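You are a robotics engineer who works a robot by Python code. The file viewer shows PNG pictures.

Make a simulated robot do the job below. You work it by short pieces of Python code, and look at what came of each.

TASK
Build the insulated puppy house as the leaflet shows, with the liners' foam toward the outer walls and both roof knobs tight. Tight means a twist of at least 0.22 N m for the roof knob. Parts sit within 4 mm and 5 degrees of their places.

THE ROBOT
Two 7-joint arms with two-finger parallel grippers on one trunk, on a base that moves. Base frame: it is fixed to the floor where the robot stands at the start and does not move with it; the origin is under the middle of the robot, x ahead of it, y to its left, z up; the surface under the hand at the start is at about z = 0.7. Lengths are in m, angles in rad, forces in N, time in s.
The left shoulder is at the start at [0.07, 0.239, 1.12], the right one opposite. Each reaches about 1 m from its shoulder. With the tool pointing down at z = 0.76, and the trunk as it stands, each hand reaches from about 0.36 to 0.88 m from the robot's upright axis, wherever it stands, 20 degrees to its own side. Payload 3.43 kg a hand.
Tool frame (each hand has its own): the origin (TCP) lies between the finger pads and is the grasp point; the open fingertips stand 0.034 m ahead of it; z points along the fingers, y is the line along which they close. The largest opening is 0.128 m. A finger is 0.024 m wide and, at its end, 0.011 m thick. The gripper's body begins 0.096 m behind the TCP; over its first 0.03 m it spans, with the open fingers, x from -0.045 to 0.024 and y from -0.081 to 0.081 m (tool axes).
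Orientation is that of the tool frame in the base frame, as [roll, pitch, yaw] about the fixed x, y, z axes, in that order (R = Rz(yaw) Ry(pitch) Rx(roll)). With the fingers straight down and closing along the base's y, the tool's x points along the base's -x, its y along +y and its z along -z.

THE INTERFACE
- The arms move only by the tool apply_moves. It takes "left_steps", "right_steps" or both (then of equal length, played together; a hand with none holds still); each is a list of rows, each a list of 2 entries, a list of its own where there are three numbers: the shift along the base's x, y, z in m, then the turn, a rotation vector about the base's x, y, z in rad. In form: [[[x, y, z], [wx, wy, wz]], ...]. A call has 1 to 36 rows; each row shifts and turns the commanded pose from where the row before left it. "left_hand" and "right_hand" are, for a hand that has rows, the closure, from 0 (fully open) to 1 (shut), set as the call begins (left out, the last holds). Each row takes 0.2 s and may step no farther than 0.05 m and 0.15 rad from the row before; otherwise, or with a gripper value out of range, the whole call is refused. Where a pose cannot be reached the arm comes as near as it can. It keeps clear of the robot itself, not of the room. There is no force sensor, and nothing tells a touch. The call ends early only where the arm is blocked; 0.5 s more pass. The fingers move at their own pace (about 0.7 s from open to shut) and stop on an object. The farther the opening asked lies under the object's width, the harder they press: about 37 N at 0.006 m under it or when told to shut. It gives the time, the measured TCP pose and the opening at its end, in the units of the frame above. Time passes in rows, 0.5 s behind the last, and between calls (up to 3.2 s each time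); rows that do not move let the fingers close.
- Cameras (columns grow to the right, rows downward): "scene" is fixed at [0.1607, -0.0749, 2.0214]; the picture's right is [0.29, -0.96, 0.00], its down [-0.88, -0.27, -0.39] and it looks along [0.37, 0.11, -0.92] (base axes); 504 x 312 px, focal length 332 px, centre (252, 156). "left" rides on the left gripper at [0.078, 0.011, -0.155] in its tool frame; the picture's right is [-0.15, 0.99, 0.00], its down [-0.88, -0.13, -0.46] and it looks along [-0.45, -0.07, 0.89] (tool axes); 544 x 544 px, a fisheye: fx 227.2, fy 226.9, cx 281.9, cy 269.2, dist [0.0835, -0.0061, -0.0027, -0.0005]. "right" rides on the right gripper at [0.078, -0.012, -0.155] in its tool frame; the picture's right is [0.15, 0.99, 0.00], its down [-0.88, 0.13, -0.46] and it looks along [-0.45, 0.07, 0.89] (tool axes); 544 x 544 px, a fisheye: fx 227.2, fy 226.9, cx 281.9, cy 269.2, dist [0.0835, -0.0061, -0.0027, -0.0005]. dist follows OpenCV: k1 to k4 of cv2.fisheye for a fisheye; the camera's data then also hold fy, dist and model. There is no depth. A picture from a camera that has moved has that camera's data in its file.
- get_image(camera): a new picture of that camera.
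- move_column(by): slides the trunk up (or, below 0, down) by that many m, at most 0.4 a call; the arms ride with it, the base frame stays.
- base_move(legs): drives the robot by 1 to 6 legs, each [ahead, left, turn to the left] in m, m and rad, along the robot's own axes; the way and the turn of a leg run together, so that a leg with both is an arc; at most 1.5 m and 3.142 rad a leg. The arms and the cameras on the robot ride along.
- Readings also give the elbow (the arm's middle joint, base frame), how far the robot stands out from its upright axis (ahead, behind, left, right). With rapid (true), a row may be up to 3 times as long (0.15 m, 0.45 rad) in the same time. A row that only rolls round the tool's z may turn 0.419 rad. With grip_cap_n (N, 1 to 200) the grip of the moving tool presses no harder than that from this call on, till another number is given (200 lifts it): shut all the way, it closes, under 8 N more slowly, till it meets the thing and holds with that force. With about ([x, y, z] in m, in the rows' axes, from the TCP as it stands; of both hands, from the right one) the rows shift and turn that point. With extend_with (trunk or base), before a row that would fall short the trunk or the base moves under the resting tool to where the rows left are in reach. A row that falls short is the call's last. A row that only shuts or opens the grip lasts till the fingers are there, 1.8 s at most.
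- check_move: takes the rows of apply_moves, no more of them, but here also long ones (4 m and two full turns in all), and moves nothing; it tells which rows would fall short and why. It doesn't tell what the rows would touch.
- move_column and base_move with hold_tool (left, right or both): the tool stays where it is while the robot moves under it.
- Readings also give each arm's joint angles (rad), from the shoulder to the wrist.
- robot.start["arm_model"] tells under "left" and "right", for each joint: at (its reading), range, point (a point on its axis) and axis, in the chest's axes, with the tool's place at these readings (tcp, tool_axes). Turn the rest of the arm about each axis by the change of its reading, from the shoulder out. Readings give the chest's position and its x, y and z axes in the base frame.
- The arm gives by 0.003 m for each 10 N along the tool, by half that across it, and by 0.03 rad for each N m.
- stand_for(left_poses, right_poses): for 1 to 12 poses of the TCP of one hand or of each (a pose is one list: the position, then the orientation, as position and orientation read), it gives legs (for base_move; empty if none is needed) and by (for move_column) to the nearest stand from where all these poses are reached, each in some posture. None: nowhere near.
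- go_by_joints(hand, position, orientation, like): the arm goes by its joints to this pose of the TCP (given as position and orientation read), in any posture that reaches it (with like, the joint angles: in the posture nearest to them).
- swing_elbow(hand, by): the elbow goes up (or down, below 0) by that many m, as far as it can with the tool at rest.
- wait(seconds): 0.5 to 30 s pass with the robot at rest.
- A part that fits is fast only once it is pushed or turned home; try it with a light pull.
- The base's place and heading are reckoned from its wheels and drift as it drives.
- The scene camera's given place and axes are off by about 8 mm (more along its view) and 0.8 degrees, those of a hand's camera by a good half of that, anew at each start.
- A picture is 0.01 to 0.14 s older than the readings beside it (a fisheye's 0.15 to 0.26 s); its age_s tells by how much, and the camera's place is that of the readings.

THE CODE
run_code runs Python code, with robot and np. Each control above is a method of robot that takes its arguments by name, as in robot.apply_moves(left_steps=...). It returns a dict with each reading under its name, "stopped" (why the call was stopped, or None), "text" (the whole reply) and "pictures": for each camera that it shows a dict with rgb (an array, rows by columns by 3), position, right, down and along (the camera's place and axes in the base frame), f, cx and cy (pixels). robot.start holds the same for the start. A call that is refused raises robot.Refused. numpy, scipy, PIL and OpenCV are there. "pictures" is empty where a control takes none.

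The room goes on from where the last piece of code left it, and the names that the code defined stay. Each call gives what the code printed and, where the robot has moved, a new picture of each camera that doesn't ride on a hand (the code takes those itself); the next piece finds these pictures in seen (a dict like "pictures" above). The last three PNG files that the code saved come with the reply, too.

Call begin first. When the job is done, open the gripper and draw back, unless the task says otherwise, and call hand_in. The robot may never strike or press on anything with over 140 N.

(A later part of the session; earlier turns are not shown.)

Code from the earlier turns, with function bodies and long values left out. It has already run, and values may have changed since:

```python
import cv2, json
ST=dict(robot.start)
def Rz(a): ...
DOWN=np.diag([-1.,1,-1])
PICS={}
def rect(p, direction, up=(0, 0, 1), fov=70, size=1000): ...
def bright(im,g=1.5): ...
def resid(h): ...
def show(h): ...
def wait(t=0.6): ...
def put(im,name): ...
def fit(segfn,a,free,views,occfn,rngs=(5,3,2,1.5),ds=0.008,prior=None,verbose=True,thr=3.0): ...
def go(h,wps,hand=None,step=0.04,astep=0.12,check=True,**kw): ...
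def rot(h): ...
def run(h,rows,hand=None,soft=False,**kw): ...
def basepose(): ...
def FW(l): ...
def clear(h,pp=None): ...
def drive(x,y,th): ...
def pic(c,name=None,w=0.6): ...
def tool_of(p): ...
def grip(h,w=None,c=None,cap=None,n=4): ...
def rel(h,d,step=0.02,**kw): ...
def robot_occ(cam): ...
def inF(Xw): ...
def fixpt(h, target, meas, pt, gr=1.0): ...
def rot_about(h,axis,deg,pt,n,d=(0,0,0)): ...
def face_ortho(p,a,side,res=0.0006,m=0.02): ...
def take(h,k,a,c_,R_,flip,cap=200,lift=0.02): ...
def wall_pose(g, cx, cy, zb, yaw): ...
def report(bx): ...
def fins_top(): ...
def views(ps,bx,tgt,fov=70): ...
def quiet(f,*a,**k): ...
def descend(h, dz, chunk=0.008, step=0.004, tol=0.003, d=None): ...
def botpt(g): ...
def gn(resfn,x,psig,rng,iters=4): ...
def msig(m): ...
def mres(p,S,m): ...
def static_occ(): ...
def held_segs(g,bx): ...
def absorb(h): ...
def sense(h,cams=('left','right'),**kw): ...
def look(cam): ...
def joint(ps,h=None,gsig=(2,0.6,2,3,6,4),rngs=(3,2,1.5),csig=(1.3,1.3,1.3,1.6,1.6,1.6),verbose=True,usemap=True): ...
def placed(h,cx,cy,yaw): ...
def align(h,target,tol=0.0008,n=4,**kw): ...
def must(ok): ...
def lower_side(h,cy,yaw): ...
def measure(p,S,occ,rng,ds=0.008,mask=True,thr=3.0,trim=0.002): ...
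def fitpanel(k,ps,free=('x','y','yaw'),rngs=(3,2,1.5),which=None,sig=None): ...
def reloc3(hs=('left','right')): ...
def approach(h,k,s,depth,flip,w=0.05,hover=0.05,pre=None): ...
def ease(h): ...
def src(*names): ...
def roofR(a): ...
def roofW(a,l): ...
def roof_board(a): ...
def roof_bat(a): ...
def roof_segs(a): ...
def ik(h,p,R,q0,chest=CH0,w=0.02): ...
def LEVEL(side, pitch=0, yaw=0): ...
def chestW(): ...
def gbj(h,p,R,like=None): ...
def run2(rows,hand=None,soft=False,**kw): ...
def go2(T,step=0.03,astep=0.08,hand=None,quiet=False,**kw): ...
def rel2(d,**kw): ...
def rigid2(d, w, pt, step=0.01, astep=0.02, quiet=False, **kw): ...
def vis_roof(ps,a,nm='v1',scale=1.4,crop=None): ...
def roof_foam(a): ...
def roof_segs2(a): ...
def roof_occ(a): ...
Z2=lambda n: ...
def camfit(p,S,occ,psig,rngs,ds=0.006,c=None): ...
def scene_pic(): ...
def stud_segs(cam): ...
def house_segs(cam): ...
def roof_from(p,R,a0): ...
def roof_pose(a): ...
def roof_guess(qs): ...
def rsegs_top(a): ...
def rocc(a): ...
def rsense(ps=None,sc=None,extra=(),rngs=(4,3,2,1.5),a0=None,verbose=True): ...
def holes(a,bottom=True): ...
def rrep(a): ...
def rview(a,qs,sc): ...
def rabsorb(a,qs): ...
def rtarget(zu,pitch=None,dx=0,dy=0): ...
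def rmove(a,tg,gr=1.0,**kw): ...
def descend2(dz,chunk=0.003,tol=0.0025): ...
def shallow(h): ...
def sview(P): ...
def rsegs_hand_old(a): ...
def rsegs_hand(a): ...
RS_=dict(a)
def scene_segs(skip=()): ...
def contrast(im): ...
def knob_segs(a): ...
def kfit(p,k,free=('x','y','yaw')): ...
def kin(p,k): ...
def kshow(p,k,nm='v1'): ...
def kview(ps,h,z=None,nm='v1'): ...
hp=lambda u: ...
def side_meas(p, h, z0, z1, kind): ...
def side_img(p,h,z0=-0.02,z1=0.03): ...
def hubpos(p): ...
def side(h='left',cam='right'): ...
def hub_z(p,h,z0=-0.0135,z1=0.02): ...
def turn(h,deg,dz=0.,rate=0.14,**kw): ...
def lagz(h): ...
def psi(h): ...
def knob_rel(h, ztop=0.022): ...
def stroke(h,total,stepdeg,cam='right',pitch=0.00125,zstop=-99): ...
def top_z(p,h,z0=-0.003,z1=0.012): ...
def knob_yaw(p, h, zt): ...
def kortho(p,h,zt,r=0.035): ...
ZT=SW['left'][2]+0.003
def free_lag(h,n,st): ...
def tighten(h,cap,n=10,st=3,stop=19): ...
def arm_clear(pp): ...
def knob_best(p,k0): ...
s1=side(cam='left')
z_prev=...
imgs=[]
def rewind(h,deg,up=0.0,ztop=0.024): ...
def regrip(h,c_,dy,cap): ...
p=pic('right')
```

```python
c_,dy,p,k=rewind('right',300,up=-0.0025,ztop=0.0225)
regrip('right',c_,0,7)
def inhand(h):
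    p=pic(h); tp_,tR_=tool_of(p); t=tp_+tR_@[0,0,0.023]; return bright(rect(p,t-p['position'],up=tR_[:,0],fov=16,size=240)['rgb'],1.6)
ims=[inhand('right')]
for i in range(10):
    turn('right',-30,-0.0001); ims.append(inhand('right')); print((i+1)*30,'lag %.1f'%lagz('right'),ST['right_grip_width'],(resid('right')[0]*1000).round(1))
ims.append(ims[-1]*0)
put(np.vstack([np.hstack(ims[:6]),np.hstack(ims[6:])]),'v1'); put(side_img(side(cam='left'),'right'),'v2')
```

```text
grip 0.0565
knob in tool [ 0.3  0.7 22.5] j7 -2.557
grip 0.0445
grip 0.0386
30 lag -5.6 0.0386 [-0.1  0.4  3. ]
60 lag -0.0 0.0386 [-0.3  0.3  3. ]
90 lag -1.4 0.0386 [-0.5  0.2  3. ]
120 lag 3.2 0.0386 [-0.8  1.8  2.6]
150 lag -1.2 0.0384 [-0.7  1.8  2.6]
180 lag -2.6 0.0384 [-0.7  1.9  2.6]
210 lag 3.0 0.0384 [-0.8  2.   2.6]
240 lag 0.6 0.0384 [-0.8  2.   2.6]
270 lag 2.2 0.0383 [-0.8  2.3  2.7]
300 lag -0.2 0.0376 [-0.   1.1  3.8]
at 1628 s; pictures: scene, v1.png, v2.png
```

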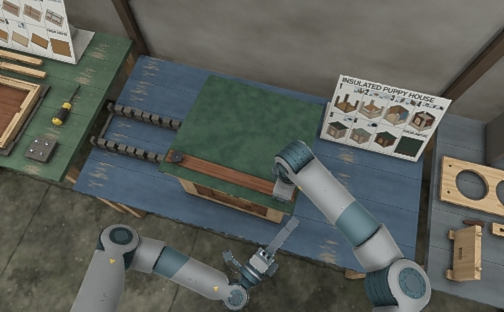

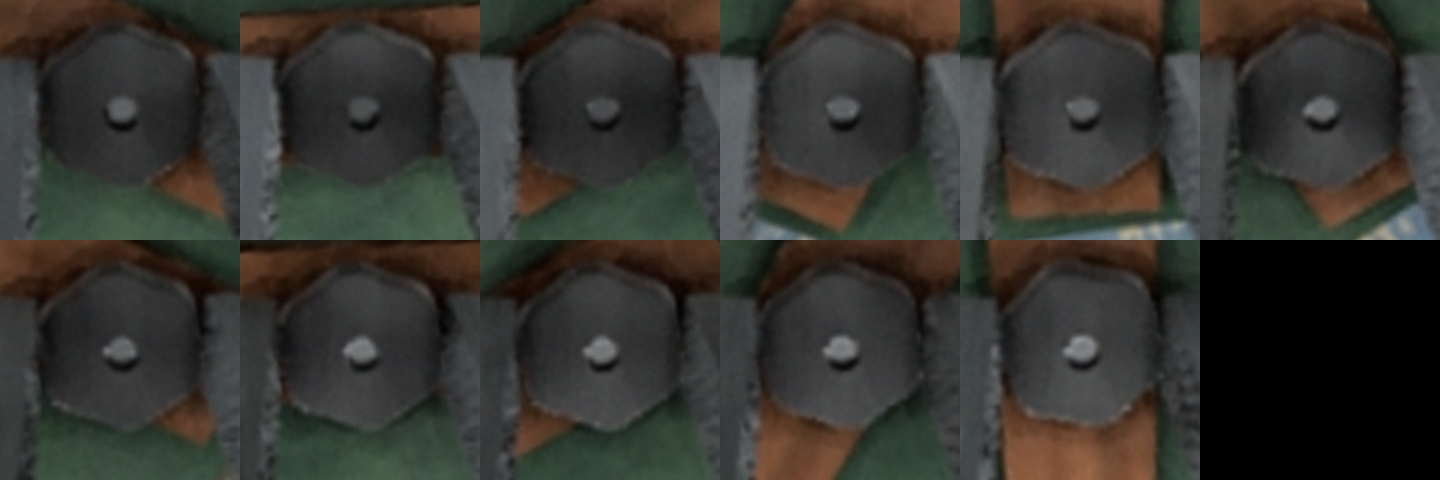

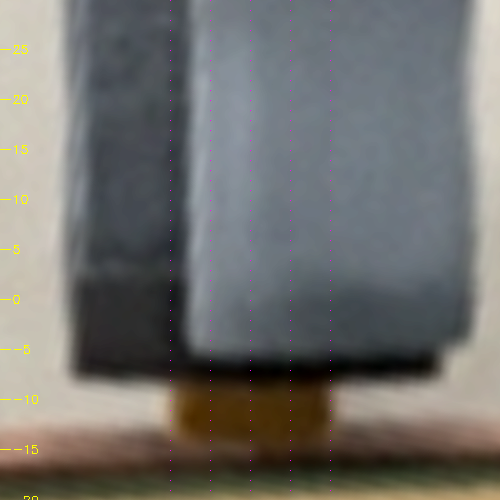

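```python
grip('right',w=0.056,n=3); turn('right',75,rate=0.15)
def tighten(h,cap,n=10,st=3,stop=17):
    B=free_lag(h,n//2,st*2); print('free',B.round(1),'mean %.1f'%B.mean(),(resid(h)[0]*1000).round(1))
    c_,dy,p0,k=knob_rel(h,0.023); print('knob in tool',(c_*1000).round(1))
    regrip(h,c_,0,cap); print('after grip %.1f'%lagz(h),(resid(h)[0]*1000).round(1)); L=[]; ims=[kortho(p0,h,ZT)]
    for i in range(n):
        turn(h,-st); L.append(lagz(h)-B.mean()); print(i,'extra lag %.1f -> %.2f Nm'%(L[-1],L[-1]/30),ST[h+'_grip_width'],(resid(h)[0]*1000).round(1))
        if i==n//2-1: ims.append(kortho(pic(h),h,ZT))
        if len(L)>1 and min(L[-2:])>stop or L[-1]>stop+6: break
    ims.append(kortho(pic(h),h,ZT)); put(np.hstack(ims),'v1'); return L,B.mean()
L,B0=tighten('right',200,n=20)
```

```text
grip 0.0557
free [-2.7  3.  -2.3  1.5 -1.8 -3.1  2.6  2.3 -2.9  3.8] mean 0.0 [-0.1  0.2  4.2]
knob in tool [ 1.2  0.3 23. ]
grip 0.0437
grip 0.038
after grip 2.6 [0.7 1.1 2.8]
0 extra lag 7.9 -> 0.26 Nm 0.038 [0.7 1.1 2.8]
1 extra lag 5.3 -> 0.18 Nm 0.038 [0.7 1.1 2.8]
2 extra lag 5.6 -> 0.19 Nm 0.038 [0.8 1.  2.8]
3 extra lag 11.0 -> 0.37 Nm 0.038 [0.8 1.  2.8]
4 extra lag 12.3 -> 0.41 Nm 0.038 [0.8 1.  2.8]
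5 extra lag 11.7 -> 0.39 Nm 0.038 [0.8 0.9 2.8]
6 extra lag 11.1 -> 0.37 Nm 0.038 [0.8 0.9 2.8]
7 extra lag 11.4 -> 0.38 Nm 0.038 [0.9 0.8 2.8]
8 extra lag 10.8 -> 0.36 Nm 0.038 [0.9 0.8 2.8]
9 extra lag 13.1 -> 0.44 Nm 0.038 [0.9 0.7 2.8]
10 extra lag 10.5 -> 0.35 Nm 0.038 [0.9 0.7 2.8]
11 extra lag 12.9 -> 0.43 Nm 0.038 [ 1.2 -0.6  2.5]
12 extra lag 14.2 -> 0.47 Nm 0.038 [ 1.2 -0.6  2.5]
13 extra lag 10.6 -> 0.35 Nm 0.038 [ 1.2 -0.7  2.4]
14 extra lag 14.9 -> 0.50 Nm 0.038 [ 1.2 -0.7  2.4]
15 extra lag 11.3 -> 0.38 Nm 0.038 [ 1.1 -0.8  2.4]
16 extra lag 2.7 -> 0.09 Nm 0.038 [ 1.2 -0.9  2.4]
17 extra lag 14.0 -> 0.47 Nm 0.038 [ 1.2 -0.9  2.4]
18 extra lag 12.4 -> 0.41 Nm 0.038 [ 1.2 -0.9  2.4]
19 extra lag 12.7 -> 0.42 Nm 0.038 [ 1.2 -1.   2.4]
at 1661 s; pictures: scene, v1.png
```

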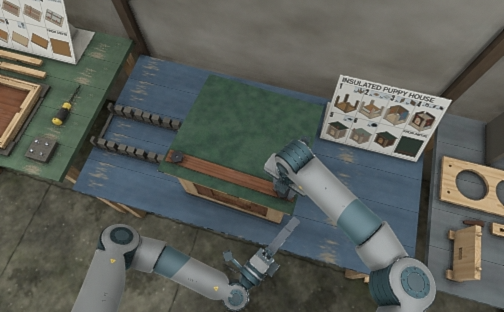

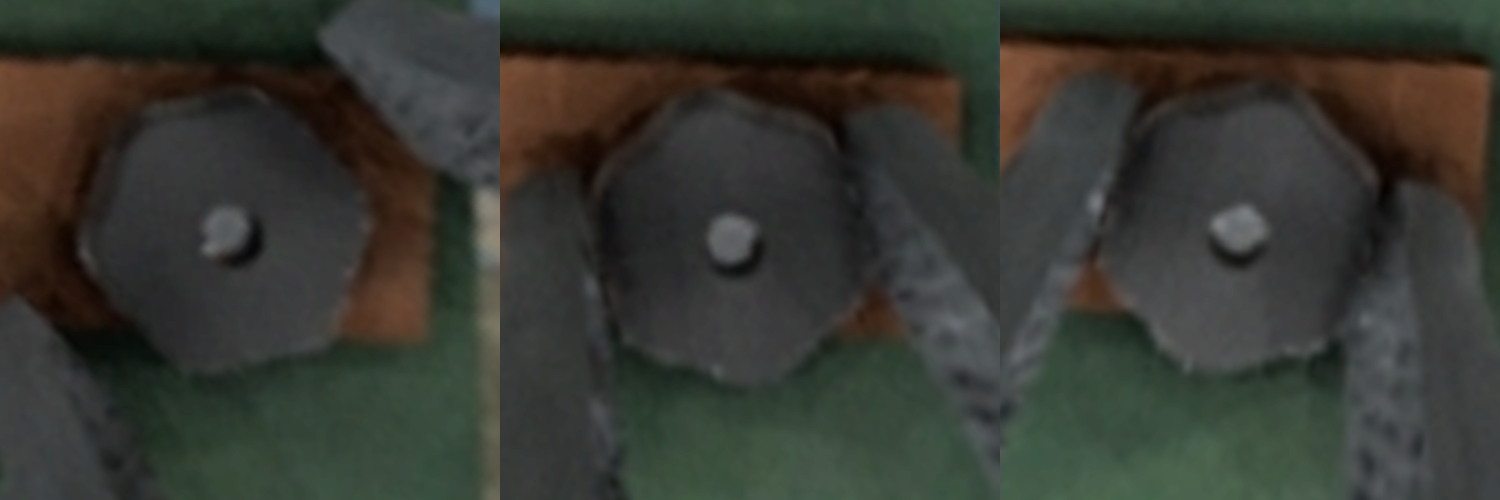

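```python
p0=pic('right'); print(ST['right_joint angles'][6]); L2=[]
for i in range(7):
    turn('right',-2); l=lagz('right')-B0; L2.append(l); print(i,'extra lag %.1f -> %.2f Nm'%(l,l/30),ST['right_grip_width'],(resid('right')[0]*1000).round(1))
    if len(L2)>1 and min(L2[-2:])>17 or l>22: break
print(np.mean(L2)/30)
p1=pic('right'); put(np.hstack([kortho(p,'right',ZT) for p in(p0,p1)]),'v1')
```

```text
1.361
0 extra lag 15.7 -> 0.52 Nm 0.038 [ 1.2 -1.   2.4]
1 extra lag 16.6 -> 0.55 Nm 0.038 [ 1.2 -1.   2.4]
2 extra lag 16.5 -> 0.55 Nm 0.038 [ 1.1 -1.1  2.4]
3 extra lag 15.4 -> 0.51 Nm 0.038 [ 1.1 -1.1  2.4]
4 extra lag 15.3 -> 0.51 Nm 0.038 [ 0.7 -0.8  2.2]
5 extra lag 15.2 -> 0.51 Nm 0.038 [ 0.6 -0.8  2.2]
6 extra lag 17.1 -> 0.57 Nm 0.038 [ 0.6 -0.8  2.2]
0.5314790339312413
at 1666 s; pictures: scene, v1.png
```

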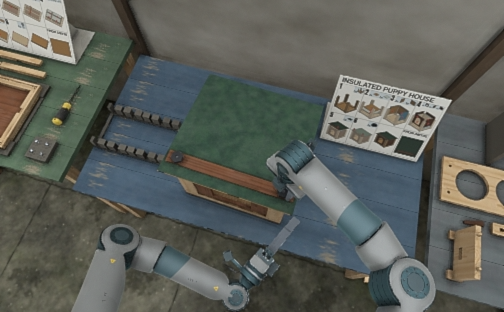

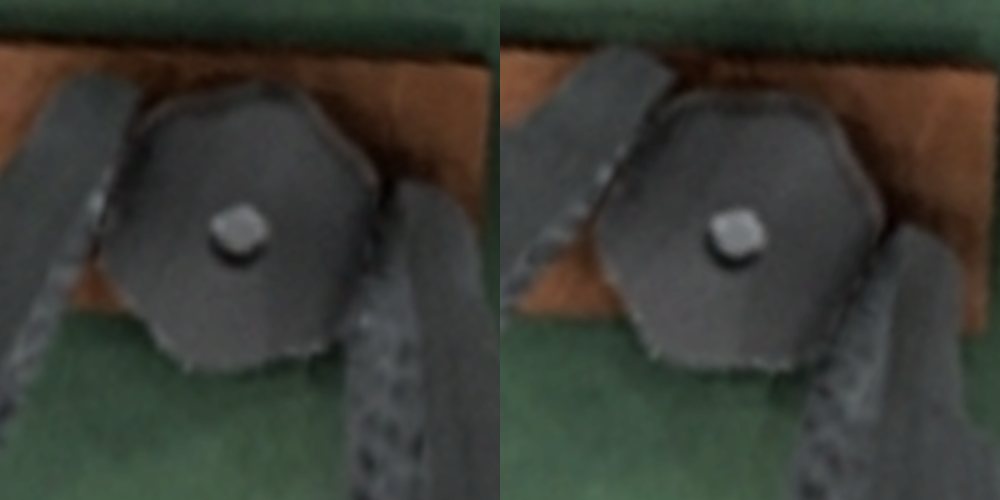

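```python
turn('right',0.9); s1=side(cam='left'); pa=pic('right')
rel('right',[0,0,0.004],step=0.001); s2=side(cam='left')
grip('right',w=0.06,n=4); pb=pic('right'); s3=side(cam='left')
put(np.hstack([kortho(p,'right',ZT) for p in(pa,pb)]),'v1'); put(np.hstack([side_img(s,'right',-0.02,0.015) for s in(s1,s2,s3)]),'v2')
rel('right',[0,0,0.09],step=0.02)
```

```text
right pos [ 0.4554 -0.0939  1.086 ] err mm [ 0.6 -0.8 -1.8] deg [-0.08 -0.29 -0.09] grip 0.038 q [1.44, 0.17, -1.43, 1.22, -1.75, 1.63, 1.6]
grip 0.0598
right pos [ 0.4552 -0.0917  1.1815] err mm [0.3 1.5 3.7] deg [-0.02 -0.19 -0.09] grip 0.0598 q [1.56, 0.16, -1.37, 1.2, -1.66, 1.74, 1.6]
at 1673 s; pictures: scene, v1.png, v2.png
```

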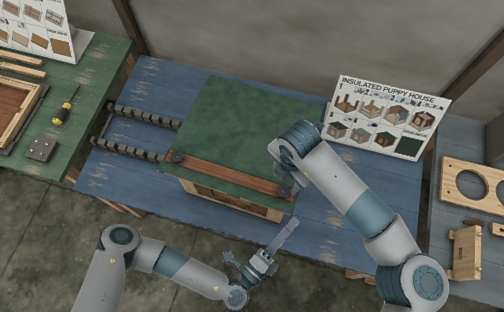

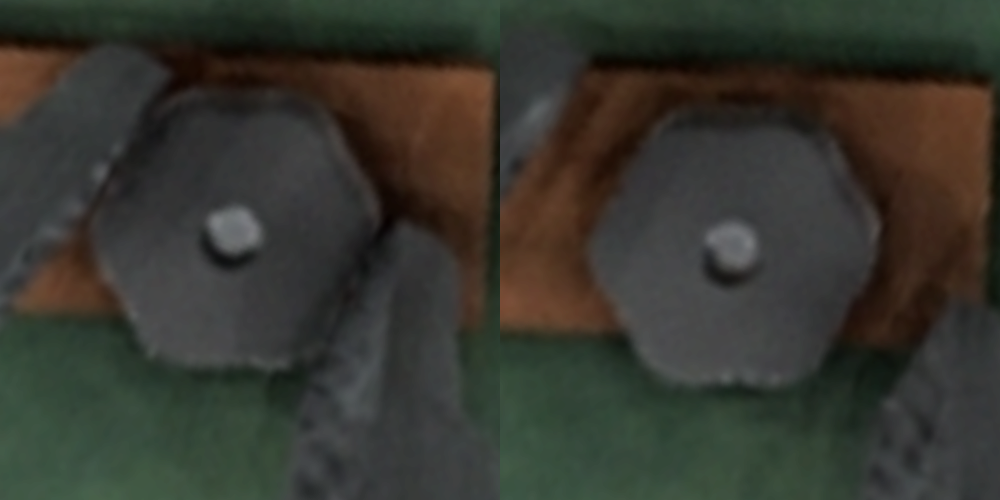

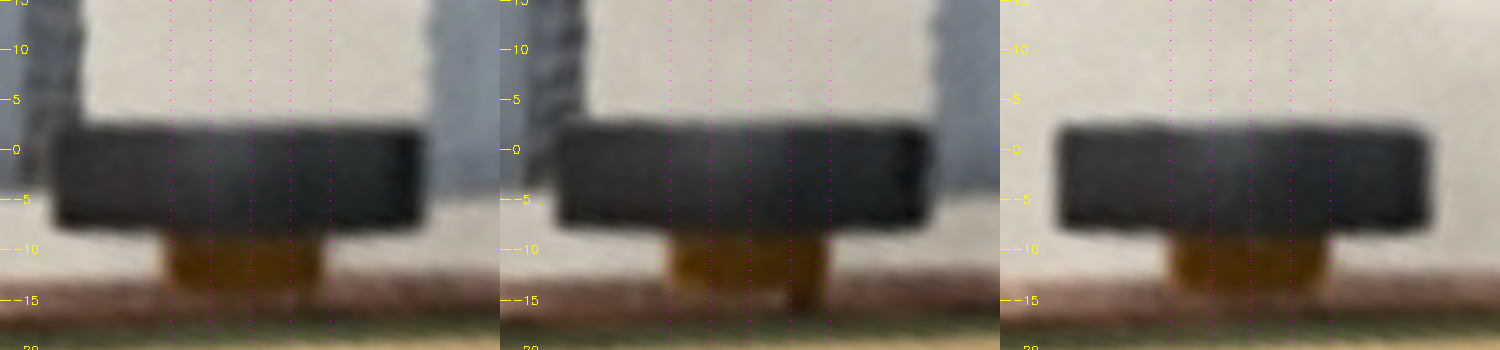

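```python
go('left',[((0.27,-0.05,1.07),LEVEL(1,0,-15)),((0.27,0.10,1.03),LEVEL(1,10,-15))],step=0.03)
grip('left',c=0,cap=200,n=4)
go('right',[((0.45,-0.05,1.20),Rz(-130)@DOWN),((0.43,0.12,1.20),Rz(-100)@DOWN)],hand=0,step=0.03); clear('right')
pr=look('right'); pl=look('left')
put(np.hstack([kortho(pr,'left',ZT),kortho(pr,'right',ZT)]),'v1')
q=rect(pl,FW([-0.19,0,0.9])-pl['position'],fov=100,size=900); put(bright(q['rgb'],1.3),'v2')
sc=scene_pic(); a=fit(rsegs_top,RS_,['x','y','yaw'],[pr],lambda a:rocc(a),rngs=(2,1.5)); rrep(a)
```

```text
left pos [0.2709 0.0995 1.0281] err mm [ 0.9 -0.5 -1.9] deg [ 0.04  0.15 -0.04] grip 0.0002 q [0.91, 0.92, -1.9, 2.35, -0.8, -1.33, 0.22]
grip 0.1277
right pos [0.4316 0.1233 1.2027] err mm [1.6 3.3 2.7] deg [-0.05  0.04  0.06] grip 0.1276 q [1.65, -0.38, -1.43, 0.58, -1.62, 1.69, -0.44]
right elbow [ 0.212 -0.133  1.399] wrist [0.431 0.123 1.439] ['upper 0.313 post0', 'fore 0.308 post0']
joint n 854 [255] med 0.17 [-2.5 -2.2 -1.7  0.8 -1.9  3. ]
joint n 331 [2] med 0.36 [-0.6 -2.9  0.7 -2.3  2.2 -0. ]
n 212 med 0.13 x=0.4027(0.0001) y=0.0823(0.0003) yaw=-2.5685(0.0553)
holes(under) [[-166.3, 175.4, 1027.4], [-166.2, -175.2, 1027.6]] yaw 0.01 pitch 7.94 roll -0.04
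at 1684 s; pictures: scene, v1.png, v2.png
```

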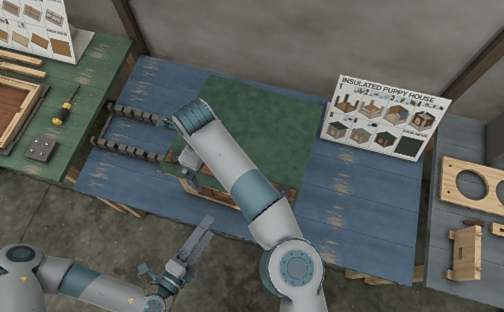

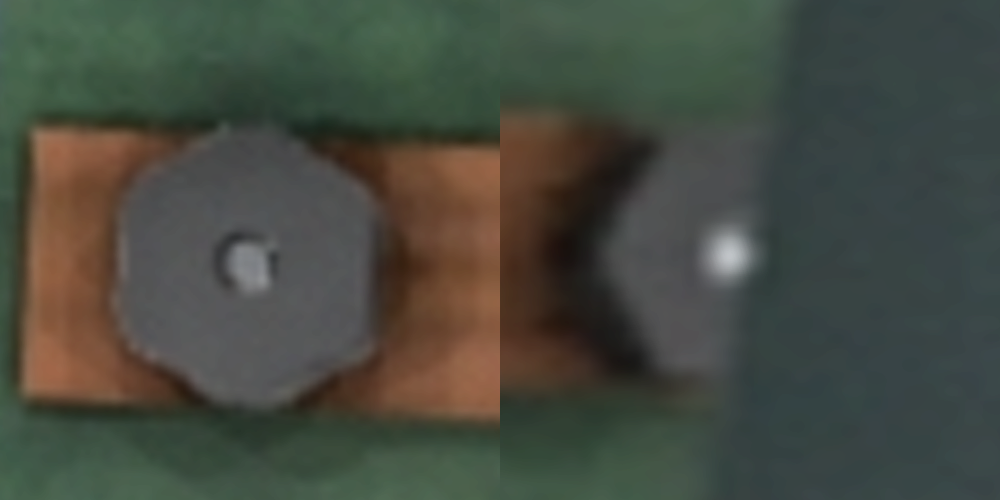

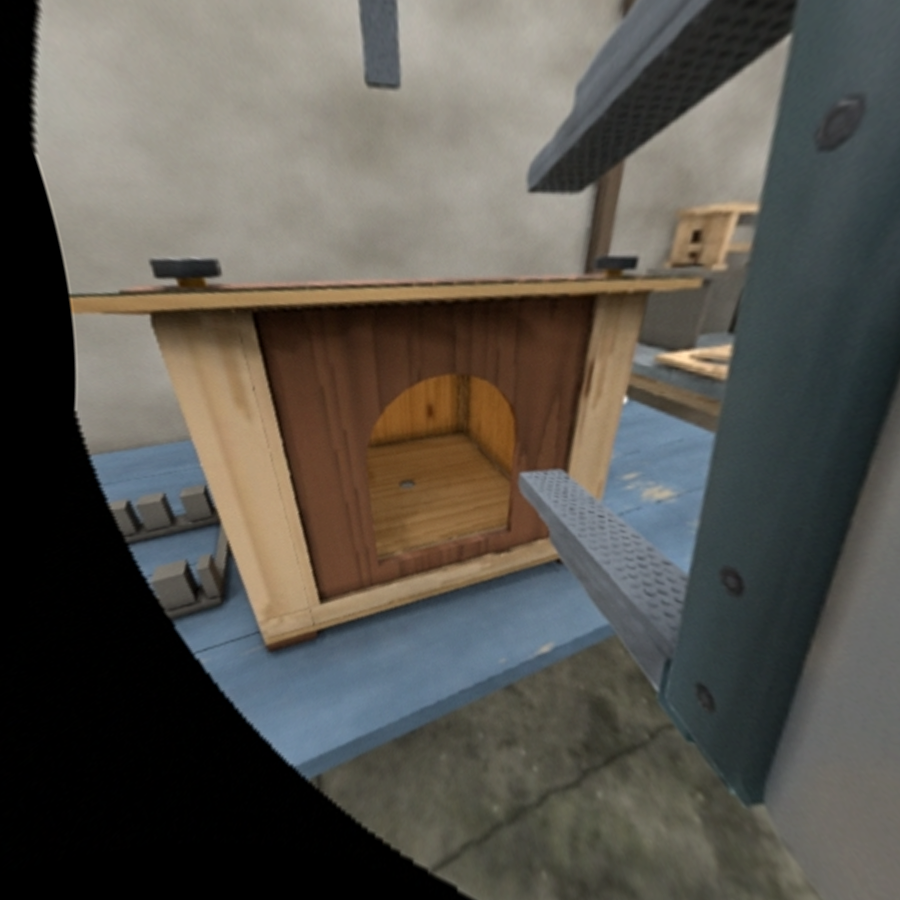

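```python
go('right',[((0.36,-0.10,1.25),Rz(-110)@DOWN),((0.30,-0.40,1.25),Rz(-120)@DOWN)],step=0.04)
b=basepose(); drive(b[0]-0.18,b[1],0)
wait(2); sc=scene_pic()
up=lambda im:cv2.resize(im,None,fx=2,fy=2,interpolation=cv2.INTER_CUBIC)
put(np.vstack([up(PICS['scene0']['rgb']),up(sc['rgb'])]),'v1')
a=fit(rsegs_top,RS_,['x','y','yaw'],[sc],lambda a:rocc(a),rngs=(2,1.5)); rrep(a)
show('left'); show('right')
```

```text
right pos [ 0.2998 -0.3997  1.2516] err mm [-0.2  0.3  1.6] deg [ 0.05 -0.26  0.12] grip 0.1276 q [1.7, 0.96, -1.4, 1.94, -1.41, 1.8, -0.05]
base [-0.4276 -0.0816 -0.0017] stands out [0.625, 0.299, 0.64, 0.65]
n 274 med 0.07 x=0.4041(0.0002) y=0.0824(0.0003) yaw=-2.6449(0.0732)
holes(under) [[-164.7, 175.5, 1027.4], [-165.1, -175.1, 1027.6]] yaw -0.06 pitch 7.94 roll -0.04
left pos [0.0892 0.0983 1.0299] err mm [-0.1 -0.9  0.4] deg [0. 0. 0.] grip 0.1277 q [0.91, 0.92, -1.92, 2.34, -0.81, -1.33, 0.24]
right pos [ 0.1185 -0.4006  1.253 ] err mm [ 0.3 -1.4  1.2] deg [0. 0. 0.] grip 0.1276 q [1.7, 0.96, -1.4, 1.94, -1.41, 1.8, -0.05]
at 1693 s; pictures: scene, v1.png
```

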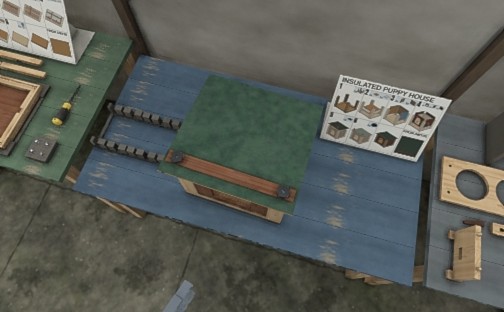

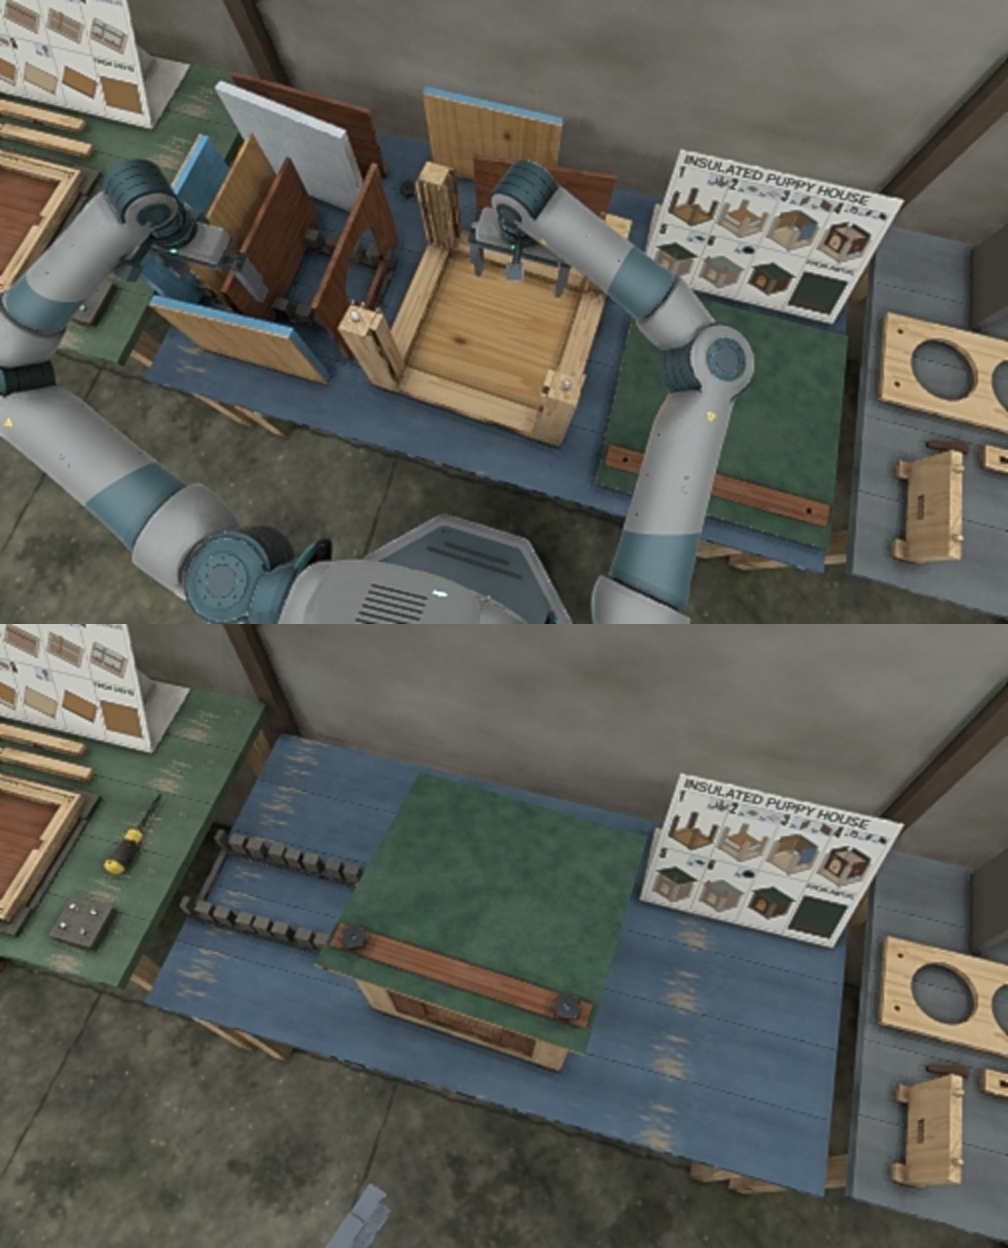

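Request:
hand_in()

```text
Handed in.
```

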